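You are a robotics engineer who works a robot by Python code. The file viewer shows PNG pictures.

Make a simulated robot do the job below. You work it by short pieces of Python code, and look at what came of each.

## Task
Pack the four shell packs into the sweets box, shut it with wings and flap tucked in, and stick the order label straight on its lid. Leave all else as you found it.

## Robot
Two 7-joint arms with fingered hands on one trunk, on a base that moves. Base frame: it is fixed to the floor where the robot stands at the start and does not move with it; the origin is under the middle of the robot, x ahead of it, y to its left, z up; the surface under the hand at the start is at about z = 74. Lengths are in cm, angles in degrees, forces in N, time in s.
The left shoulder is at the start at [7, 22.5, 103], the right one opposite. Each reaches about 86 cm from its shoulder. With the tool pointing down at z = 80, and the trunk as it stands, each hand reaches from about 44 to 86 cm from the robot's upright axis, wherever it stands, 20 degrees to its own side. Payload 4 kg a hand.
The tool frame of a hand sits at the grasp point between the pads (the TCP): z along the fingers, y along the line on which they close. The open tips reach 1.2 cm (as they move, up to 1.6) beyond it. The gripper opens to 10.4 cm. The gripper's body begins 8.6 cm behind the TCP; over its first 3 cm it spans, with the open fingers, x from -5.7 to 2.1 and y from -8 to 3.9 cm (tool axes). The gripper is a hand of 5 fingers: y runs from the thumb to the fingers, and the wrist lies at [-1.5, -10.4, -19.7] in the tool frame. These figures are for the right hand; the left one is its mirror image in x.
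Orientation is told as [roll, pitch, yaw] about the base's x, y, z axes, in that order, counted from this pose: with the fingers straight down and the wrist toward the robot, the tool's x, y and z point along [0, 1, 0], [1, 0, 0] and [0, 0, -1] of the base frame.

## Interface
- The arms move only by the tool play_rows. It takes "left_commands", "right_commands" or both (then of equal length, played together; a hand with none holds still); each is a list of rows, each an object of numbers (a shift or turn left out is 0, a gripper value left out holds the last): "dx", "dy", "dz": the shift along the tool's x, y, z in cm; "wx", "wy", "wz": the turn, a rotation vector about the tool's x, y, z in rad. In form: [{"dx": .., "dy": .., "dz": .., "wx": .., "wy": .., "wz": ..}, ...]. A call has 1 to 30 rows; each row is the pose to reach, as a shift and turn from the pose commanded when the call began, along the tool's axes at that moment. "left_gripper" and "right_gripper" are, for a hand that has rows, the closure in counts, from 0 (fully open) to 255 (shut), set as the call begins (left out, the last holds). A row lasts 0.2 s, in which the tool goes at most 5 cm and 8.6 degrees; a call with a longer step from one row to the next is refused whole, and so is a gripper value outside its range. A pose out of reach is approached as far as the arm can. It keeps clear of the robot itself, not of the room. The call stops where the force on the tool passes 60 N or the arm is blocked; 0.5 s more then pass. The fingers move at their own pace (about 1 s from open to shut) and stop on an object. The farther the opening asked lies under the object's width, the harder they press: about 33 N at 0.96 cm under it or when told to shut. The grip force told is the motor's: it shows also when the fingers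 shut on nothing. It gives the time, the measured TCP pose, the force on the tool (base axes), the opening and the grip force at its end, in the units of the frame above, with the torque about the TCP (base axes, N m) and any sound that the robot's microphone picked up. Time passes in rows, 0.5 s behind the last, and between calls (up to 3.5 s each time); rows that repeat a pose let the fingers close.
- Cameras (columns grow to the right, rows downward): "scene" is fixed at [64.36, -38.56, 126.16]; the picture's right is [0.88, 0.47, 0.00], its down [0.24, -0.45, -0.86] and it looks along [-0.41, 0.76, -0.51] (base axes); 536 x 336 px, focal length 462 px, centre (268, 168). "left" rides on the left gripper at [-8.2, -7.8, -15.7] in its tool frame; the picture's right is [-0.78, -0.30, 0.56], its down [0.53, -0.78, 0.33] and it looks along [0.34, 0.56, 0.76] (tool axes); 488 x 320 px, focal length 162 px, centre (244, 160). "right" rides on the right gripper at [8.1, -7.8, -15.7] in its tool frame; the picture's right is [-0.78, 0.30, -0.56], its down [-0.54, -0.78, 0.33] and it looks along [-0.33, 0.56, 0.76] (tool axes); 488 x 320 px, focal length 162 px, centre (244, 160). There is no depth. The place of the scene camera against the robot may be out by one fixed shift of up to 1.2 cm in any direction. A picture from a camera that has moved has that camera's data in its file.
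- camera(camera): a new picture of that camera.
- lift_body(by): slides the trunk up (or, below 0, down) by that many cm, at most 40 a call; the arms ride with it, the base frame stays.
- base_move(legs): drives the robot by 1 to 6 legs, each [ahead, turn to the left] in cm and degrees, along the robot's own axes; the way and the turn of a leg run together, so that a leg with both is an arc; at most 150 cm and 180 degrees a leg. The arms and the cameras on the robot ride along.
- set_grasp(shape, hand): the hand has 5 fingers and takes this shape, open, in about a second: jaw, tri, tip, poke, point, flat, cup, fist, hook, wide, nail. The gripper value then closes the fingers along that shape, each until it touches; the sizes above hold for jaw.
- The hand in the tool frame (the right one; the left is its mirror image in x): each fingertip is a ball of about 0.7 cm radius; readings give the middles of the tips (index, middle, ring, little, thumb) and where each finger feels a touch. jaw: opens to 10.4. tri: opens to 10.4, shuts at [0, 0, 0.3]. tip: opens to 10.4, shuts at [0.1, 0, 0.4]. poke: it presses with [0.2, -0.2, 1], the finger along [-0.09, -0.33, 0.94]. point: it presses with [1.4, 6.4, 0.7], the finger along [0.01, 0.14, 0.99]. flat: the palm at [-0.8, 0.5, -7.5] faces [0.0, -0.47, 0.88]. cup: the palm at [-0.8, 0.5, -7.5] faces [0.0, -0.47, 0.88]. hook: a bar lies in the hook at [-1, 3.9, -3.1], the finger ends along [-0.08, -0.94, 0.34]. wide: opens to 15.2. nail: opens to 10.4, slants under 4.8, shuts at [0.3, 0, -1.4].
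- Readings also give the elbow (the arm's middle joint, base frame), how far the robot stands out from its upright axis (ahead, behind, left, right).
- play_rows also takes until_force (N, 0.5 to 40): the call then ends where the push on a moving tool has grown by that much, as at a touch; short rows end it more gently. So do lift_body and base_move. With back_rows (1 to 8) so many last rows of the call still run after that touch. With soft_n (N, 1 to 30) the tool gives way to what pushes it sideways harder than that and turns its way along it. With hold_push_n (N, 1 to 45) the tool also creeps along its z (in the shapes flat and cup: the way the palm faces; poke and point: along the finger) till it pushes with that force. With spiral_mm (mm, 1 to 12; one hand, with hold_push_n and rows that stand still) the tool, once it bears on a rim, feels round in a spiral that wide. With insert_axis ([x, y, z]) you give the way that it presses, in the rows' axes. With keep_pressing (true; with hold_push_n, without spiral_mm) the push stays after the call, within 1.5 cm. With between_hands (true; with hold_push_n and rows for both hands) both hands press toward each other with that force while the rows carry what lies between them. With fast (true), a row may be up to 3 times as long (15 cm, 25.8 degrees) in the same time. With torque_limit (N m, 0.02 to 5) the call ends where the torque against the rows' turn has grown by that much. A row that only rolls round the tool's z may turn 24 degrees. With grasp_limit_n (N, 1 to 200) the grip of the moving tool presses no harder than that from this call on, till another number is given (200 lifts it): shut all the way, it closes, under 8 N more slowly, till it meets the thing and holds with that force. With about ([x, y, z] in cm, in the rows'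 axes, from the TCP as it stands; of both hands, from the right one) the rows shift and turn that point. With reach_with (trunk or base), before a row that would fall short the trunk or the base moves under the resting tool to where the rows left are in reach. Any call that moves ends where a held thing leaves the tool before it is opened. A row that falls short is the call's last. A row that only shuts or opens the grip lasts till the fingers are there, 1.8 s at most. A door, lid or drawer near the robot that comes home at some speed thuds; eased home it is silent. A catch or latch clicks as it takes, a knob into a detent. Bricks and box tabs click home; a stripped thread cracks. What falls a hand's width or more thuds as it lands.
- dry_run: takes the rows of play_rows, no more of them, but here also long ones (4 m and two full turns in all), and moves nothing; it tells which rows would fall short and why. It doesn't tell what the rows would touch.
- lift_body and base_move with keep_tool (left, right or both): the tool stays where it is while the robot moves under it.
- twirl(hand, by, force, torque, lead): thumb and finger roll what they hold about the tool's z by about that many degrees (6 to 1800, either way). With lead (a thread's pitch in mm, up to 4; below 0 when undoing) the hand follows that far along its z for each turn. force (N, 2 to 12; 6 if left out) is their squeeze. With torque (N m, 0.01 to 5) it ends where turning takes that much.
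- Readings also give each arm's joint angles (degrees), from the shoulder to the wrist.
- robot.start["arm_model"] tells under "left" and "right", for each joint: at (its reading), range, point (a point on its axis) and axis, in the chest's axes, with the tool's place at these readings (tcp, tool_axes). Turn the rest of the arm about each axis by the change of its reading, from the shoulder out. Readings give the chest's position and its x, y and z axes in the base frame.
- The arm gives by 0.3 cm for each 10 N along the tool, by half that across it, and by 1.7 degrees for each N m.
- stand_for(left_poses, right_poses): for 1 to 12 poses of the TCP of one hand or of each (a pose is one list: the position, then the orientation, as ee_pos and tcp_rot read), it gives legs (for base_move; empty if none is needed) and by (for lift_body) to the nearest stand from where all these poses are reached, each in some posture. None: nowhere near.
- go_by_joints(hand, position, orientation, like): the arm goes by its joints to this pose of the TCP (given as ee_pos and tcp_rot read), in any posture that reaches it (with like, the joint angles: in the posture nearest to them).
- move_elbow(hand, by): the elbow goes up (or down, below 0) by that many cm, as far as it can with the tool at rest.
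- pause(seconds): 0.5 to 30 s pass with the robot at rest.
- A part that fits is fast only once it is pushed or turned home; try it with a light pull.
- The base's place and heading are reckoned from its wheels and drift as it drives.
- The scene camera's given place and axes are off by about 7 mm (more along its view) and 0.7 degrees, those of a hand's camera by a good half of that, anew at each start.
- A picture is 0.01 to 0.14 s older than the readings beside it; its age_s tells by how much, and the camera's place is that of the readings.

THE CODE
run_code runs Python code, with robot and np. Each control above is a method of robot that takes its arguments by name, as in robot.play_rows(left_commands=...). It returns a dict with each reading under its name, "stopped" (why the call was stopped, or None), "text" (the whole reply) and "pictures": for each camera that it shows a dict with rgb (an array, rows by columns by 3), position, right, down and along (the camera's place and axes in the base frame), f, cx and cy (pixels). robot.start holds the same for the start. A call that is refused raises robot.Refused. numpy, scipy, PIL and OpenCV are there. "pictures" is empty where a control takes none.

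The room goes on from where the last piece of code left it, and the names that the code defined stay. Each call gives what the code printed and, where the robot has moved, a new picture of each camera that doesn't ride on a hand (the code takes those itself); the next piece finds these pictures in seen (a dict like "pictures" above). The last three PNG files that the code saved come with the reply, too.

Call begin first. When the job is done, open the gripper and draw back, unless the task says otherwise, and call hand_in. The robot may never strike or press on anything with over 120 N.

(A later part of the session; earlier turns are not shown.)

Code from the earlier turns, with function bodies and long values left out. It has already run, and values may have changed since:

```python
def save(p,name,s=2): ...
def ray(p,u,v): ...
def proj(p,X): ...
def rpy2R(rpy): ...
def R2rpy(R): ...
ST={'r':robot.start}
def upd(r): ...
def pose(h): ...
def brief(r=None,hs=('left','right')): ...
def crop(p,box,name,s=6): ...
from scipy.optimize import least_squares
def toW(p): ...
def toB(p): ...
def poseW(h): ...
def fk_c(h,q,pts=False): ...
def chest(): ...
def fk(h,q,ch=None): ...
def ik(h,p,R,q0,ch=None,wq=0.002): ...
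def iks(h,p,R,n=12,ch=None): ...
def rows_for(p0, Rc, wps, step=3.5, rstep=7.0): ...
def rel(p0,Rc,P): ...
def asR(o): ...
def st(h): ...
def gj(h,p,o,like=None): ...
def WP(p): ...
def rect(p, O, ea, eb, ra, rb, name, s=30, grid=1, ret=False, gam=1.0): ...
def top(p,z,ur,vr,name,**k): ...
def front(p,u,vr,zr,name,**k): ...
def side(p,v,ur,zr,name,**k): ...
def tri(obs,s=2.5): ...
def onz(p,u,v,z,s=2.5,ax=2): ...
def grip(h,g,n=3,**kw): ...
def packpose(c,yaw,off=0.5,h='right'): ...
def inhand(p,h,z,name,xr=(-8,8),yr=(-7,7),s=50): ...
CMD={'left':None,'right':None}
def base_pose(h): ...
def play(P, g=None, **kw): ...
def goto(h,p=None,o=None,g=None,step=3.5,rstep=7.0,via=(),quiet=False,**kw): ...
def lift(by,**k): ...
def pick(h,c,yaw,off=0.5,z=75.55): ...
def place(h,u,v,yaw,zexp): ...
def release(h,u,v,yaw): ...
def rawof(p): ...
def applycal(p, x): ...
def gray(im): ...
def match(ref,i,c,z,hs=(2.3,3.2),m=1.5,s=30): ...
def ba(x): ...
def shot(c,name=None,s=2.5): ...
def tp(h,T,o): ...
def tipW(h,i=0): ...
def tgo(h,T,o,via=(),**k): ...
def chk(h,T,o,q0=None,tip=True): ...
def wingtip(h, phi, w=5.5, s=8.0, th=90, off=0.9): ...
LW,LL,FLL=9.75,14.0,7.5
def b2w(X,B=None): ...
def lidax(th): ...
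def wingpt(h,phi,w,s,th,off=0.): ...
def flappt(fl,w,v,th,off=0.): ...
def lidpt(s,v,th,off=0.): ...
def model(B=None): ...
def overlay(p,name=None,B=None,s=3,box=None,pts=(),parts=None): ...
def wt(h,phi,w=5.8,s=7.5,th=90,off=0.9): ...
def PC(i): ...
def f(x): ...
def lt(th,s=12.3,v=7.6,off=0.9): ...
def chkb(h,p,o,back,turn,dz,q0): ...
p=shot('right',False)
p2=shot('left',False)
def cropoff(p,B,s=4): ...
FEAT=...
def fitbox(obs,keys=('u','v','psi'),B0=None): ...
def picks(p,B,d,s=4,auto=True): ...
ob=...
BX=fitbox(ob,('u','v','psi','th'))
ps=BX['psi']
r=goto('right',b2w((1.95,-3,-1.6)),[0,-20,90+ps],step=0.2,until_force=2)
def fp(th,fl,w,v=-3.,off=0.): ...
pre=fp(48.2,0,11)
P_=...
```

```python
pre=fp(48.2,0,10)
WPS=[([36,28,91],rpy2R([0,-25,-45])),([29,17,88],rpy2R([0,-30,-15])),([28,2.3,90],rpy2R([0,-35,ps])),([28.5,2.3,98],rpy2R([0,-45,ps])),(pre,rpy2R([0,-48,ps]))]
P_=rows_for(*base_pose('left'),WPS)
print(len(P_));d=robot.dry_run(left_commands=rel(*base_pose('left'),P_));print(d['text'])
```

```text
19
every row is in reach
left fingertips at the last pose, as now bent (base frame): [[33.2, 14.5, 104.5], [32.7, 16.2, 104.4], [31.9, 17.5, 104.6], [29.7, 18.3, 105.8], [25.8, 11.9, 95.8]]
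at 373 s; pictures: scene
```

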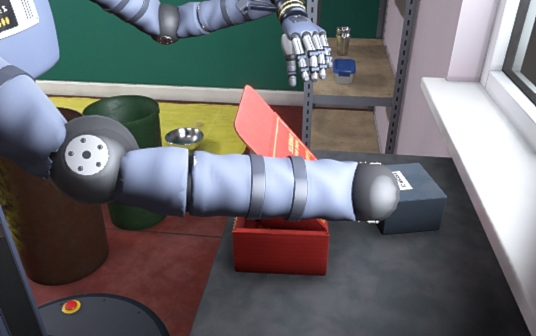

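```python
r=play({'left':P_},g=180,until_force=4);st('left')
p=shot('left',False);overlay(p,'a.png',s=2.5)
p2=shot('right',False);overlay(p2,'b.png',s=2.5)
p3=shot('scene',False);overlay(p3,'c.png',s=2.5,pts=[poseW('left')[0],tipW('left',0),tipW('left',4)])
```

```text
left W [ 32.25   2.22 100.18] [ -0.1 -48.1   3.4] F [-0.2  0.2 -0.6] w 2.9 g 0.0 q [ 16   2 -66 126 -61 -88  50] stop None
pic 87 left [ 16.27  -6.63 104.66]
pic 88 right [42.33 -9.32 92.83]
pic 89 scene [ 46.53 -60.08 126.28]
at 394 s; pictures: scene, a.png, b.png, c.png
```

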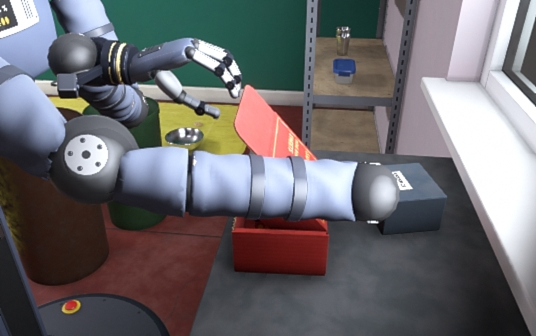

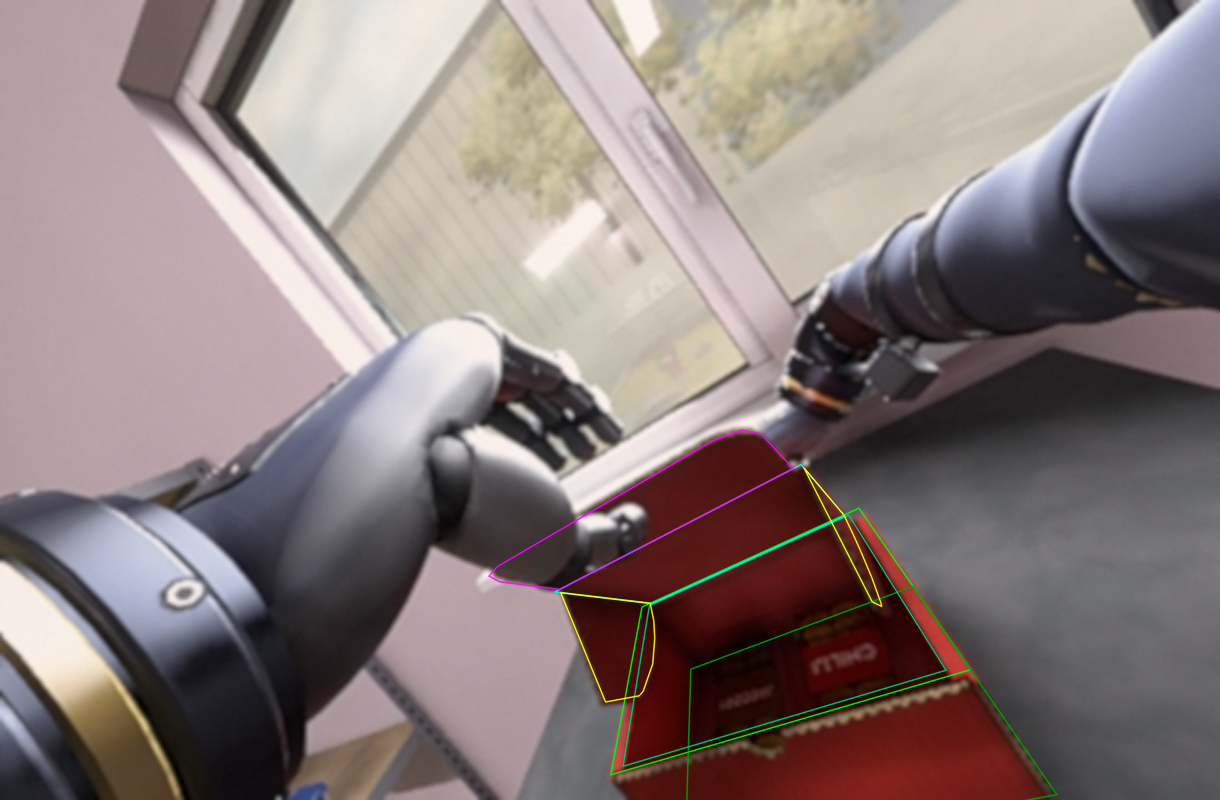

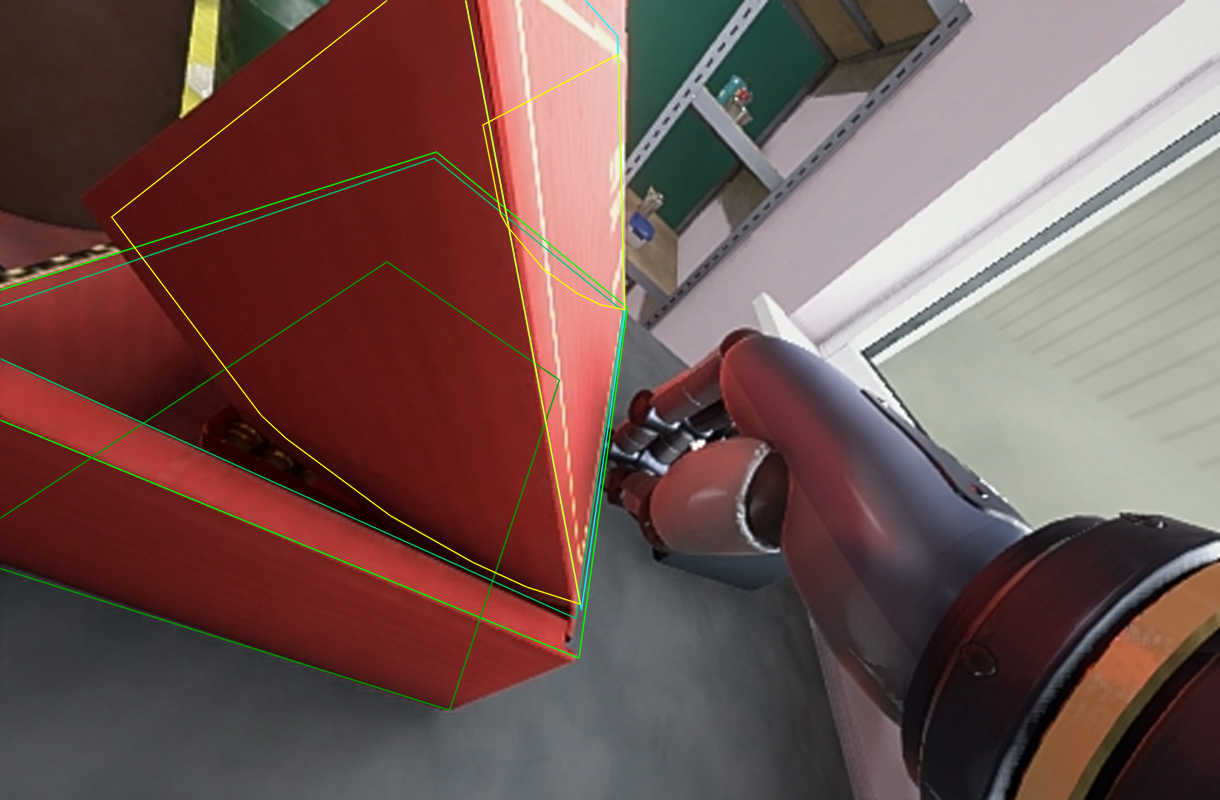

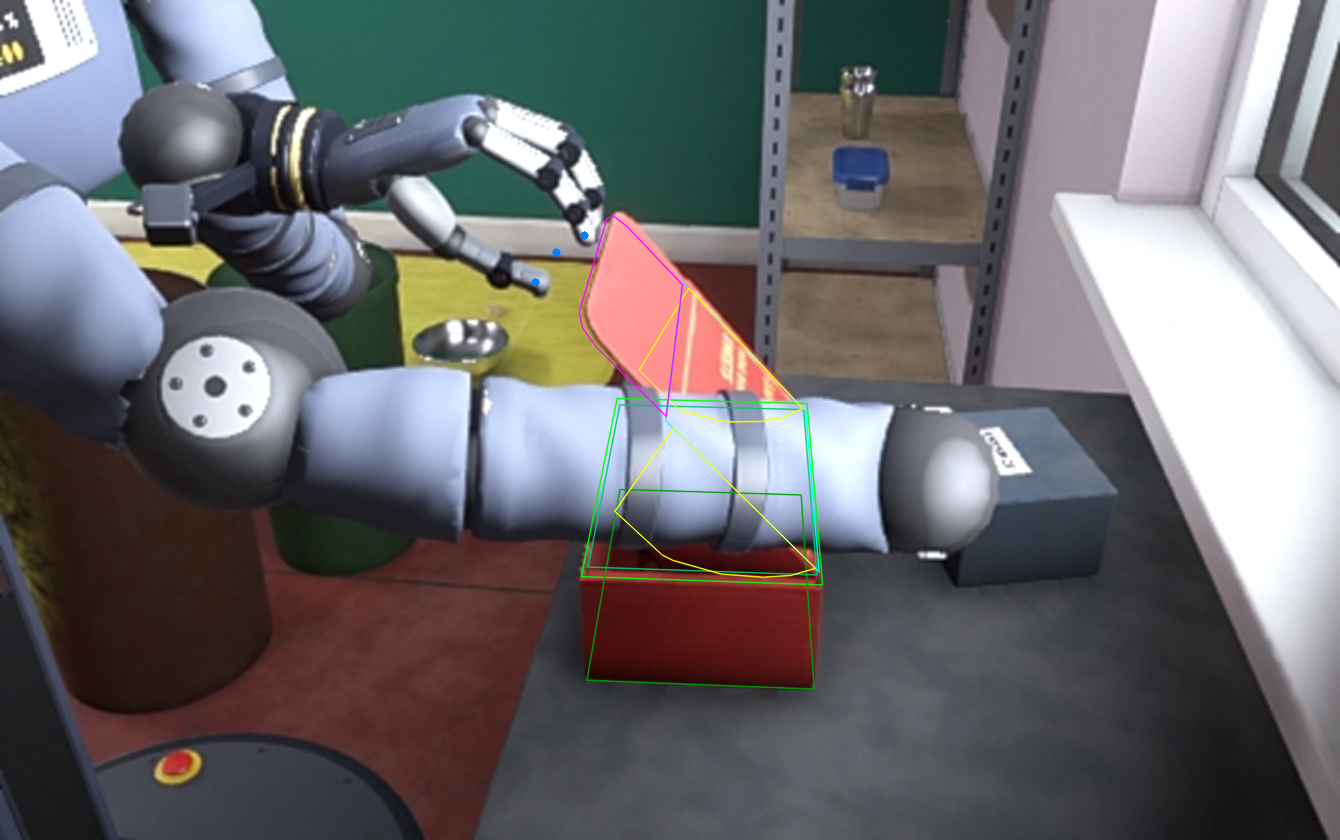

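```python
BX['u']=48.0
def pin(th,fl,pit,w=6.7):
    R=rpy2R([0,pit,ps]);return fp(th,fl,w)-0.3*R[:,2],R
r=goto('left',*pin(48.2,0,-48),step=0.4,until_force=3)
grip('left',225,n=3)
r=grip('left',255,n=7,grasp_limit_n=12);st('left');print(r.get('left_touch'))
wp=[pin(*a) for a in [(42,4,-52),(36,9,-58),(36,15,-62),(37,22,-66)]]
r=goto('left',*wp[-1],via=wp[:-1],step=0.3,rstep=1.5,until_force=14)
r=upd(robot.pause(seconds=1));print(toW(r['left_wrist_force']),toW(r['right_wrist_force']),r.get('left_touch'),r.get('right_touch'))
B=dict(BX,th=37,fl=22)
p=shot('left',False);overlay(p,'a.png',s=2.5,B=B)
p3=shot('scene',False);overlay(p3,'c.png',s=2.5,B=B)
```

```text
left W [34.16  2.54 98.04] [  0.  -48.    3.5] F [ 0.7 -1.1  0.1] w 2.9 g 0.0 q [ 17   4 -65 123 -60 -85  55] stop None
left W [34.16  2.53 98.05] [ -0.  -48.    3.2] F [-0.5  0.4  0.7] w 0.0 g 11.8 q [ 17   4 -65 123 -60 -85  55] stop None
[[-0.62, -0.05, 0.27], [1.15, 0.17, 0.49], [2.71, 0.14, -0.08], None, [0.0, -0.33, 0.27]]
left W [29.91  2.09 92.67] [ -0.1 -66.1   3.3] F [-3.7 -0.2  3.2] w 0.0 g 12.2 q [ 12  12 -78 111 -87 -83  80] stop None
[-3.63 -1.42  2.7 ] [ 2.95  1.03 -0.1 ] [[-0.61, 0.02, 0.42], [0.95, -0.09, 0.42], [2.75, 0.08, -0.04], None, [-0.1, -0.28, 0.33]] [[1.69, 0.96, -1.02], None, None, None, None]
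pic 90 left [13.3  -6.8  91.97]
pic 91 scene [ 46.53 -60.08 126.28]
at 406 s; pictures: scene, a.png, c.png
```

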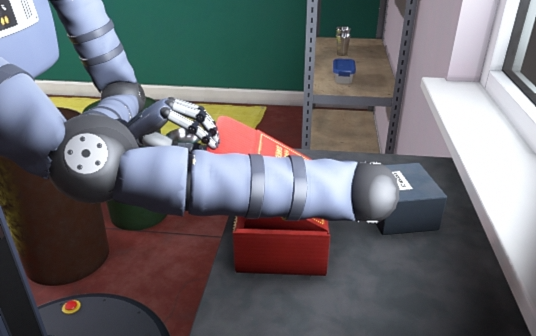

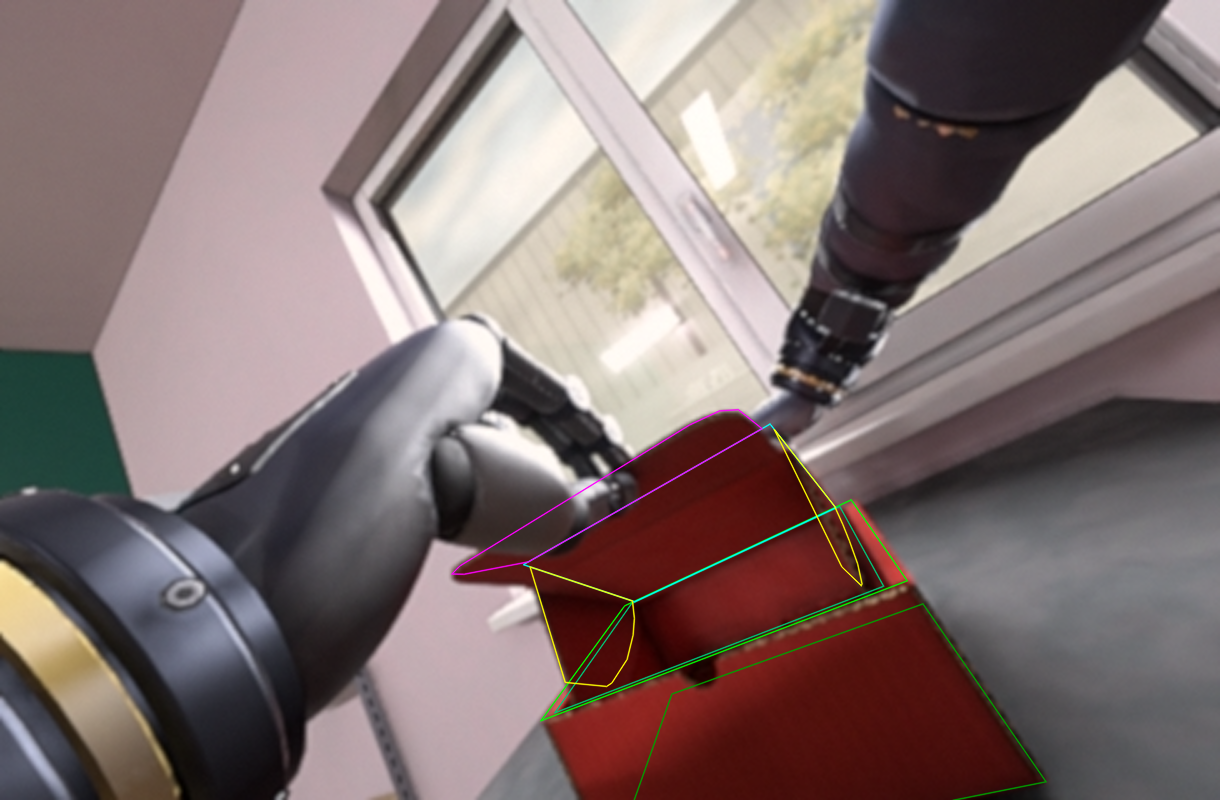

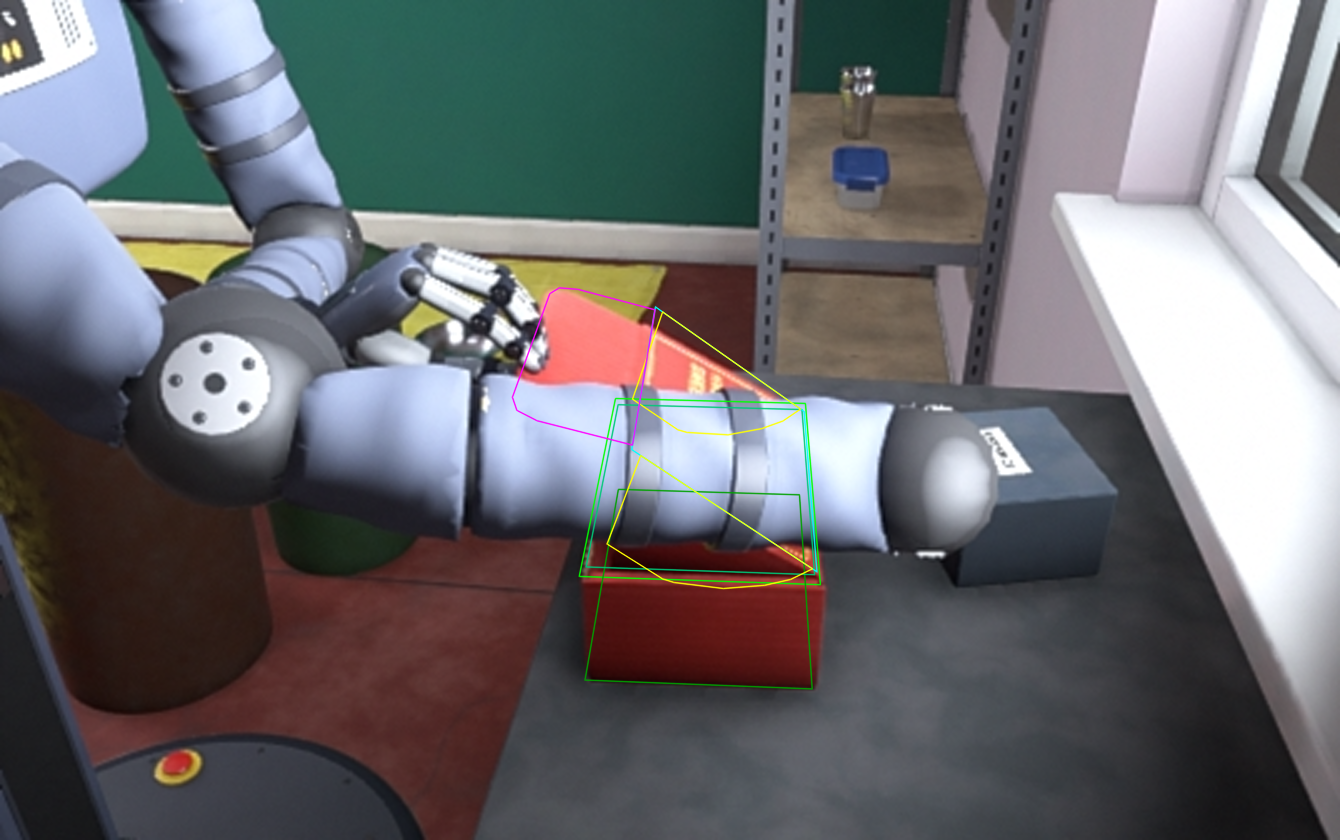

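```python
wp=[pin(*a) for a in [(38,30,-70),(39,36,-72),(40.5,43,-75),(42,50,-77)]]
r=goto('left',*wp[-1],via=wp[:-1],step=0.15,rstep=1.0,until_force=16)
r=upd(robot.pause(seconds=1));print(toW(r['left_wrist_force']),toW(r['right_wrist_force']),r.get('left_touch'),r.get('right_touch'))
B=dict(BX,th=40,fl=45)
p=shot('left',False);overlay(p,'a.png',s=2.5,B=B)
p3=shot('scene',False);overlay(p3,'c.png',s=2.5,B=B)
```

```text
left W [30.31  2.02 91.16] [  1.2 -77.    1.9] F [-7.5 -1.5  5.7] w 0.0 g 11.5 q [ 14  12 -81 100 -98 -85  92] stop None
[-8.2  -1.95  3.8 ] [ 9.09  1.19 -1.3 ] [[-0.62, 0.09, 0.44], [1.14, 0.05, 0.54], [2.61, -0.03, 0.03], None, [-0.12, -0.24, 0.21]] [[1.6, 0.99, -1.1], None, None, None, None]
pic 92 left [14.23 -6.71 87.07]
pic 93 scene [ 46.53 -60.08 126.28]
at 411 s; pictures: scene, a.png, c.png
```

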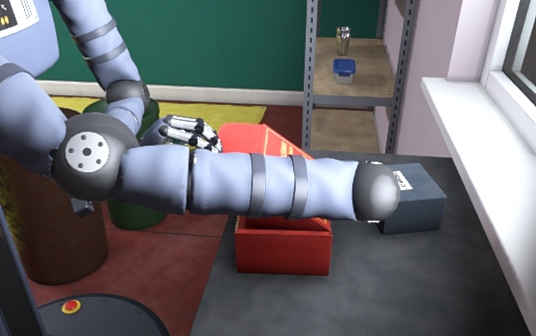

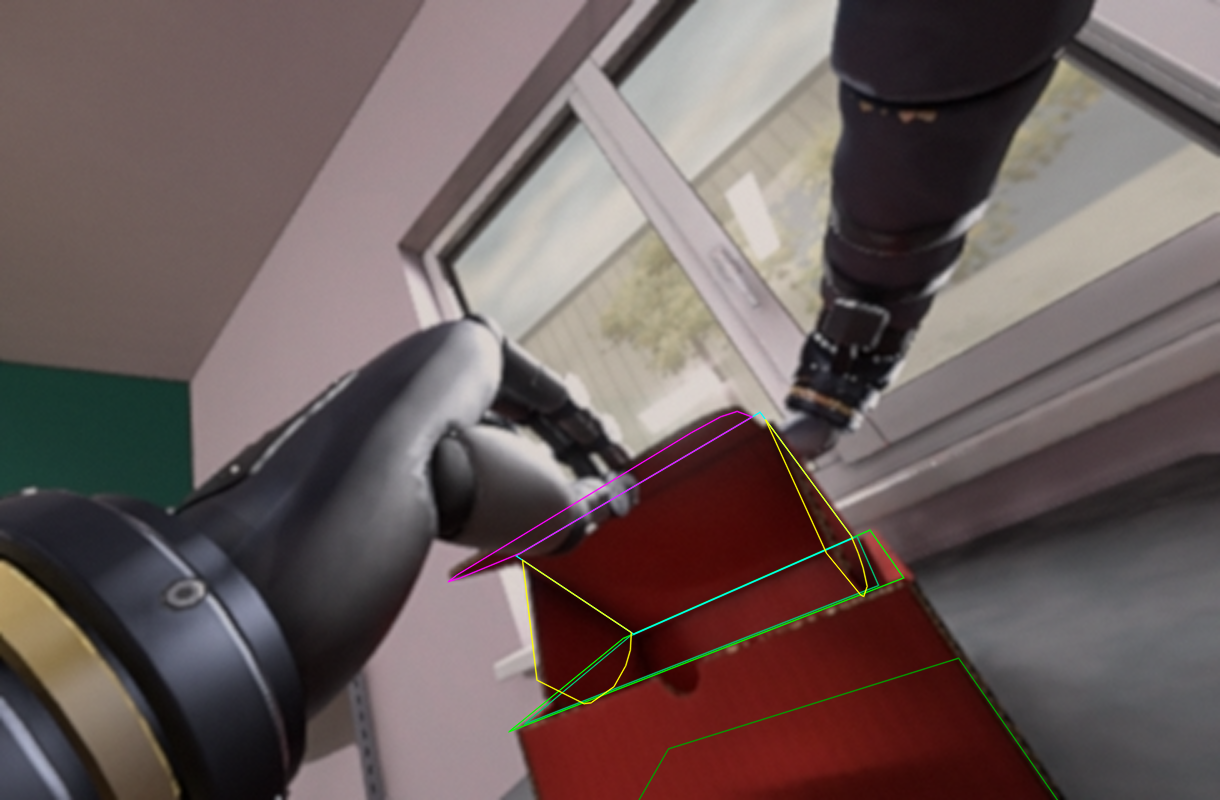

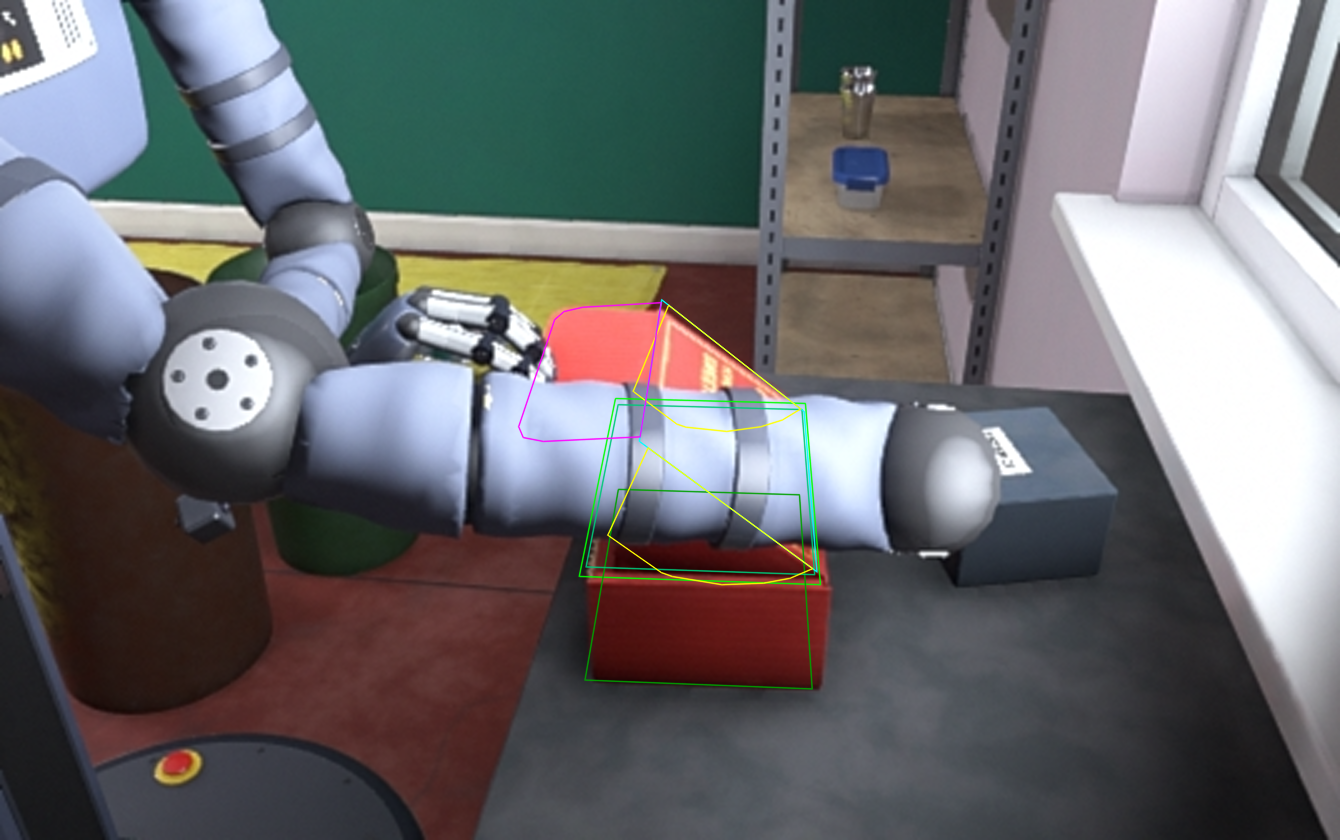

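```python
wp=[pin(*a) for a in [(43,56,-80),(44.5,62,-83),(46,68,-86),(47,74,-88)]]
r=goto('left',*wp[-1],via=wp[:-1],step=0.2,rstep=1.0,until_force=10)
r=upd(robot.pause(seconds=1));print(toW(r['left_wrist_force']),toW(r['right_wrist_force']),r.get('left_touch'),r.get('right_touch'))
BX['u']=48.3
B=dict(BX,th=45,fl=70)
p=shot('left',False);overlay(p,'a.png',s=2.5,B=B)
p3=shot('scene',False);overlay(p3,'c.png',s=2.5,B=B)
```

```text
left W [31.91  2.27 89.88] [  2.7 -88.6   0.5] F [-4.7 -1.   3.9] w 0.0 g 11.9 q [  18   10  -82   86 -107  -90  104] stop None
[-5.13 -0.01  2.4 ] [ 6.17  0.79 -0.4 ] [[-0.67, 0.05, 0.45], [1.27, 0.3, 0.87], [2.65, -0.01, 0.18], None, [-0.15, -0.46, -0.05]] [[1.57, 0.85, -1.09], None, None, None, None]
pic 94 left [16.92 -6.51 82.61]
pic 95 scene [ 46.53 -60.08 126.28]
at 415 s; pictures: scene, a.png, c.png
```

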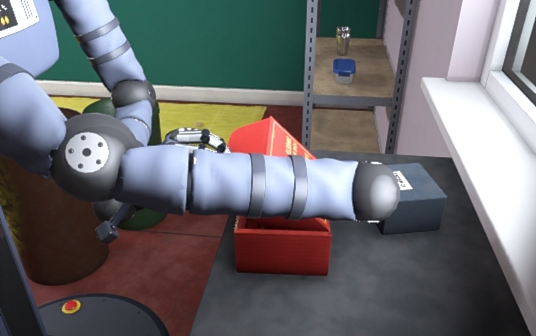

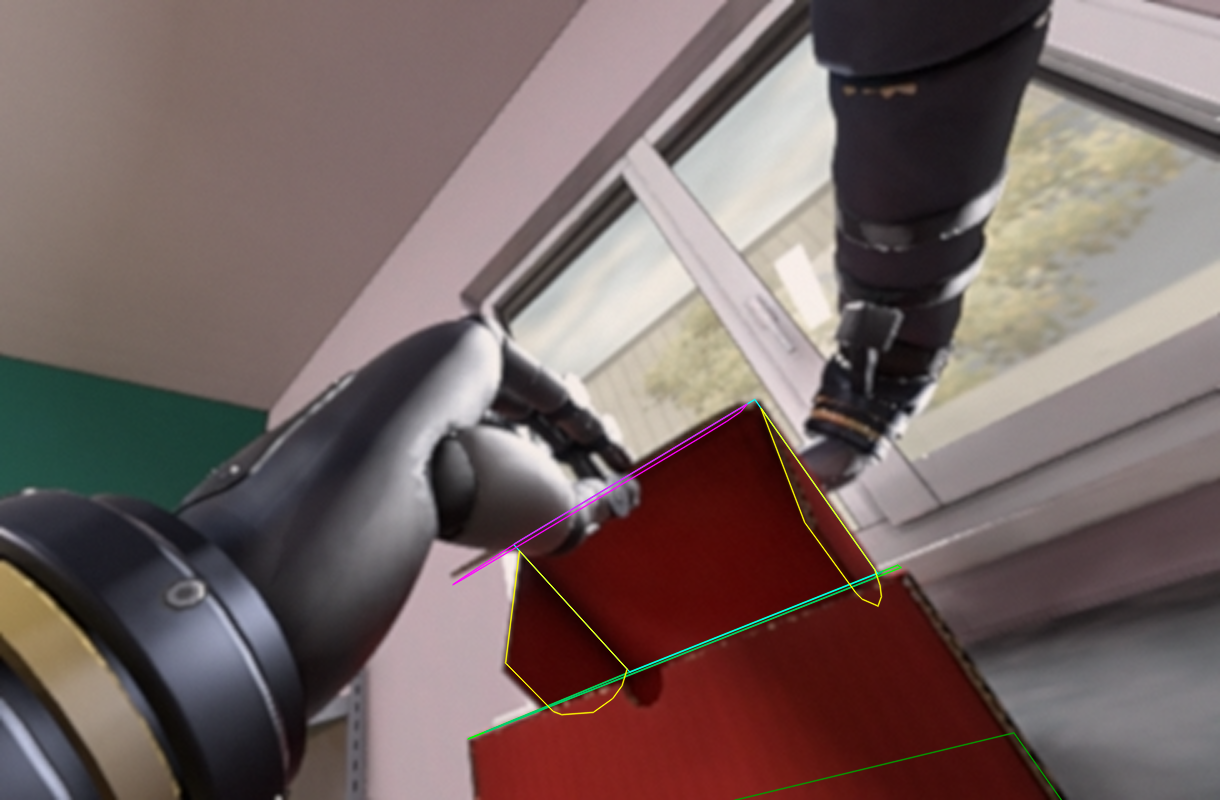

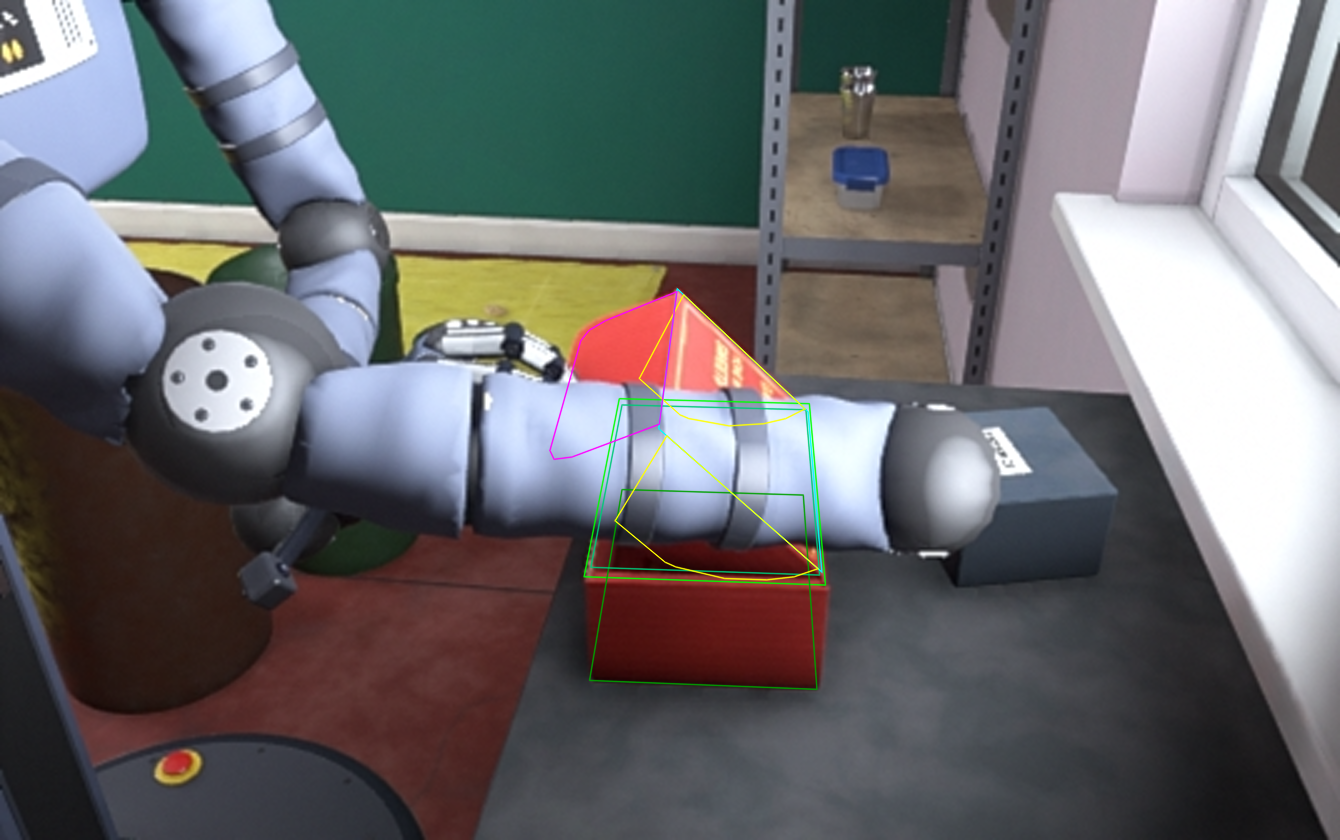

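```python
BX['u']=48.0
wp=[pin(*a) for a in [(48,80,-92),(49,86,-96),(50,92,-100),(51,97,-102)]]
P_=rows_for(*base_pose('left'),wp,0.25,1.0)
print(robot.dry_run(left_commands=rel(*base_pose('left'),P_[:30]))['text'][:200])
r=play({'left':P_},until_force=10);st('left')
r=upd(robot.pause(seconds=1.5));print(toW(r['left_wrist_force']),toW(r['right_wrist_force']),r.get('left_touch'),r.get('right_touch'))
B=dict(BX,th=49,fl=90,u=48.3)
p=shot('left',False);overlay(p,'a.png',s=2.5,B=B)
p3=shot('scene',False);overlay(p3,'c.png',s=2.5,B=B)
```

```text
every row is in reach
left fingertips at the last pose, as now bent (base frame): [[31.7, 13.9, 89.1], [31.0, 15.4, 89.1], [30.0, 16.7, 88.9], [28.4, 17.7, 88.4], [31.7, 14.4, 87.7]]
left W [34.05  2.67 88.62] [ 179.4  -77.3 -175.8] F [-5.2 -1.3  4.4] w 0.0 g 11.6 q [  22    6  -83   66 -115 -100  116] stop None
[-4.25 -1.94  3.5 ] [4.83 0.65 0.2 ] [[-0.58, 0.2, 0.66], [1.25, 0.53, 1.05], [2.61, -0.01, 0.29], None, [-0.01, -0.49, -0.16]] [[1.57, 0.93, -1.05], None, None, None, None]
pic 96 left [21.27 -6.23 77.92]
pic 97 scene [ 46.53 -60.08 126.28]
at 420 s; pictures: scene, a.png, c.png
```

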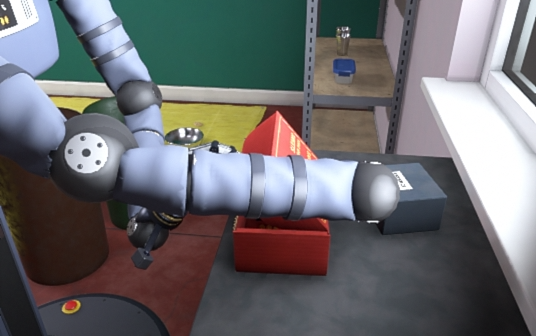

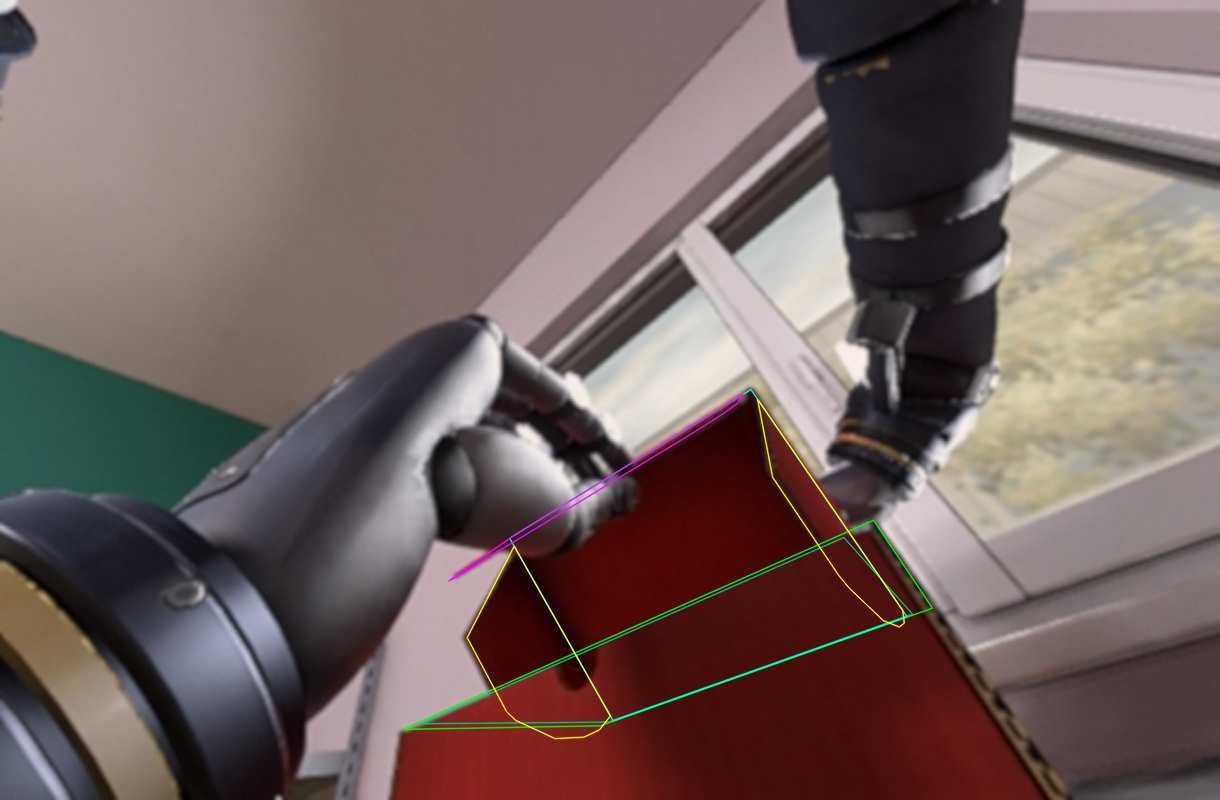

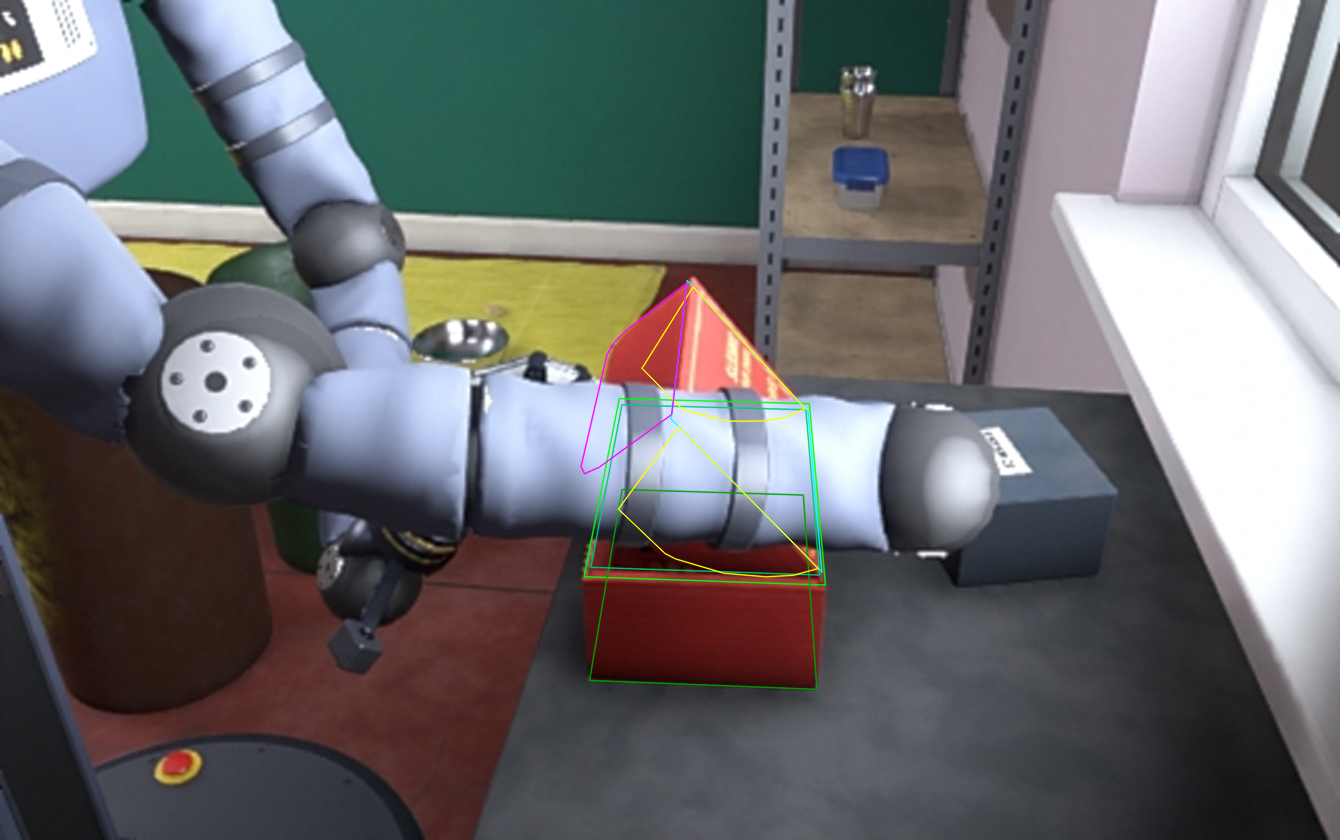

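```python
wp=[pin(*a) for a in [(50,90,-98),(49,80,-93),(48,70,-88),(48,62,-85)]]
r=goto('left',*wp[-1],via=wp[:-1],step=0.3,rstep=1.5)
r=upd(robot.pause(seconds=1));print(toW(r['left_wrist_force']),toW(r['right_wrist_force']))
grip('left',140,n=5)
p0,R_=base_pose('left')
goto('left',p0+np.array([-4,0,0]),step=0.8)
r=upd(robot.pause(seconds=1.5))
B=dict(BX,th=48,fl=60)
p=shot('left',False);overlay(p,'a.png',s=2.5,B=B)
p3=shot('scene',False);overlay(p3,'c.png',s=2.5,B=B)
```

```text
left W [31.88  2.22 91.17] [  1.5 -85.    1.9] F [-1.   0.4  0. ] w 0.0 g 12.2 q [  18   12  -82   93 -103  -88   98] stop None
[-0.43  0.27  0.7 ] [ 1.28 -0.58  0.6 ]
left W [27.86  2.43 91.27] [  0.4 -85.    3.1] F [ 0.4 -0.5 -0.7] w 4.76 g 0.1 q [  14   13  -84   96 -107  -90   96] stop None
pic 98 left [12.26 -6.44 85.  ]
pic 99 scene [ 46.53 -60.08 126.28]
at 430 s; pictures: scene, a.png, c.png
```

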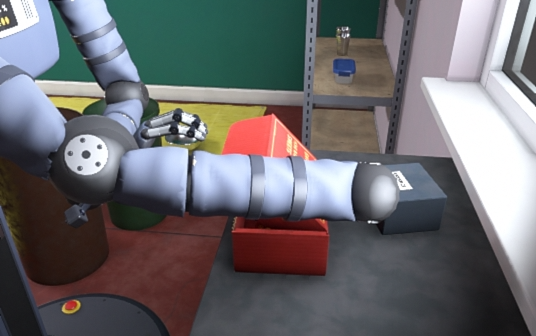

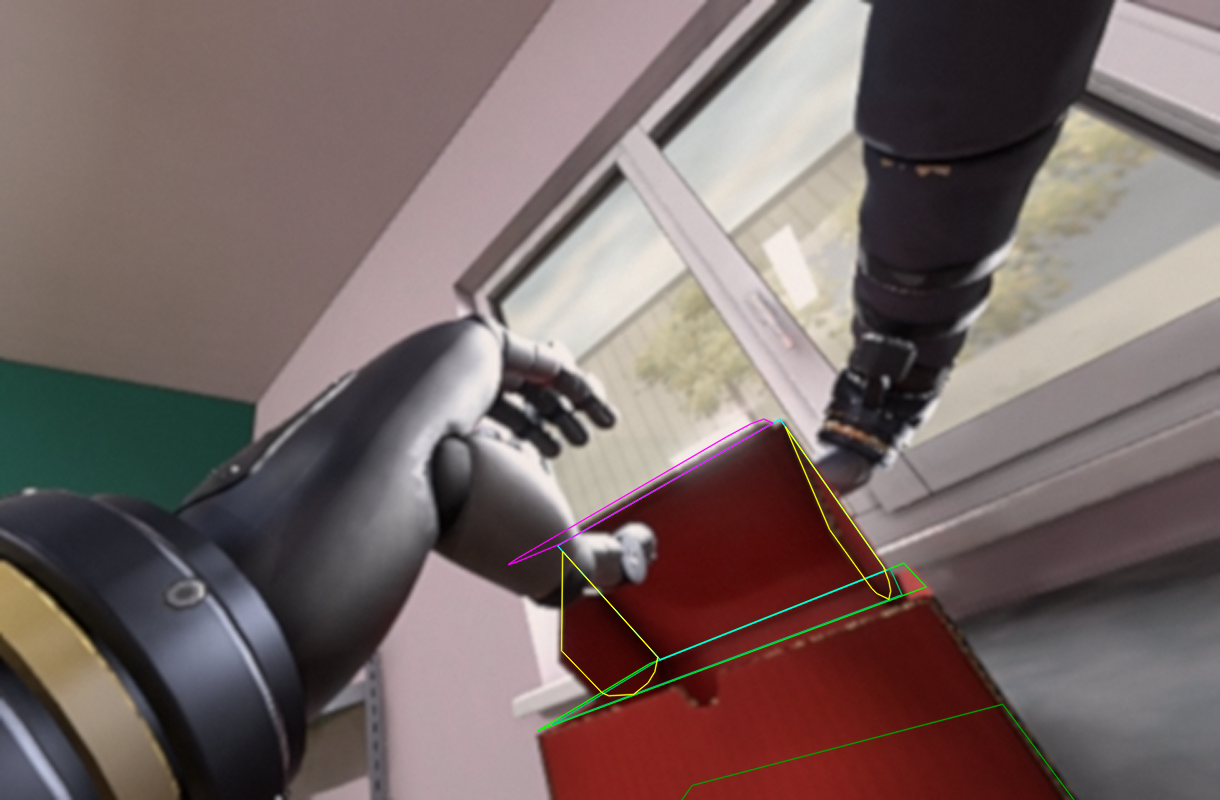

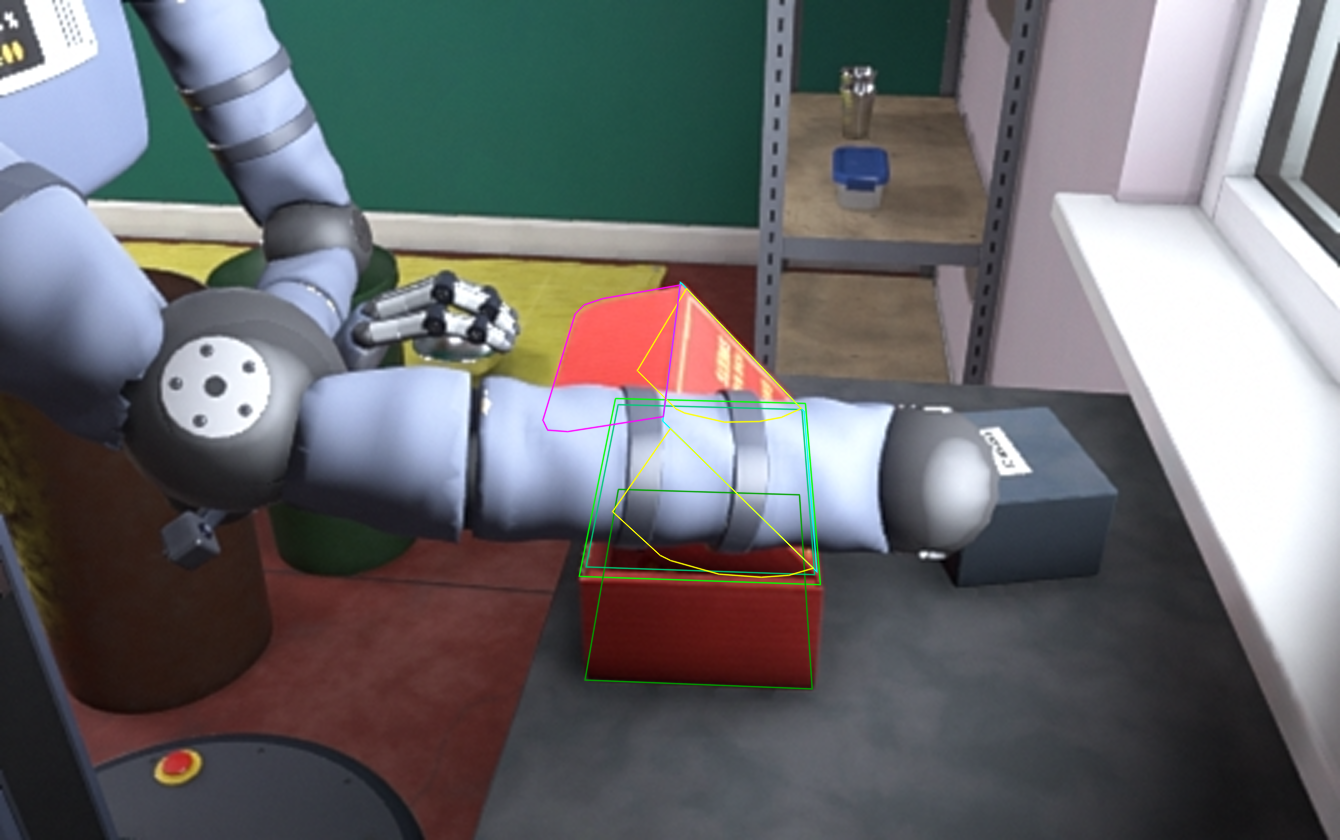

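```python
BX.update(th=47.5,fl=63,u=47.9)
WPS=[([26,2.4,94],rpy2R([0,-60,ps])),([28,2.4,98],rpy2R([0,-35,ps])),([36.5,2.6,97.5],rpy2R([0,-10,ps]))]
P_=rows_for(*base_pose('left'),WPS,2.0,5)
print(robot.dry_run(left_commands=rel(*base_pose('left'),P_[:30]))['text'][:200])
r=play({'left':P_},g=108,until_force=4,grasp_limit_n=20);st('left');print(r['left_fingertips'])
p=shot('left',False);overlay(p,'a.png',s=4,box='auto')
p2=shot('right',False);overlay(p2,'b.png',s=2.5)
```

```text
left hand would fall short: row 8, 9, 10, 11, 12, 13, 14, 15, 16 (row 8: the arm would meet the robot's body; short by 1.1 cm and 6.0 degrees; another posture of the arm reaches the last pose; with re
left W [26.15  2.41 94.62] [ -0.  -55.5   3.2] F [0.7 0.4 0.5] w 5.82 g 0.1 q [  7   9 -77 122 -81 -85  66] stop None
[[-0.65, 3.75, 0.43], [1.19, 3.66, 0.36], [2.71, 3.78, 0.05], [4.31, 4.01, -1.13], [0.03, -3.81, 0.32]]
pic 100 left [ 9.69 -6.5  97.08]
pic 101 right [42.32 -9.31 92.84]
at 432 s; pictures: scene, a.png, b.png
```

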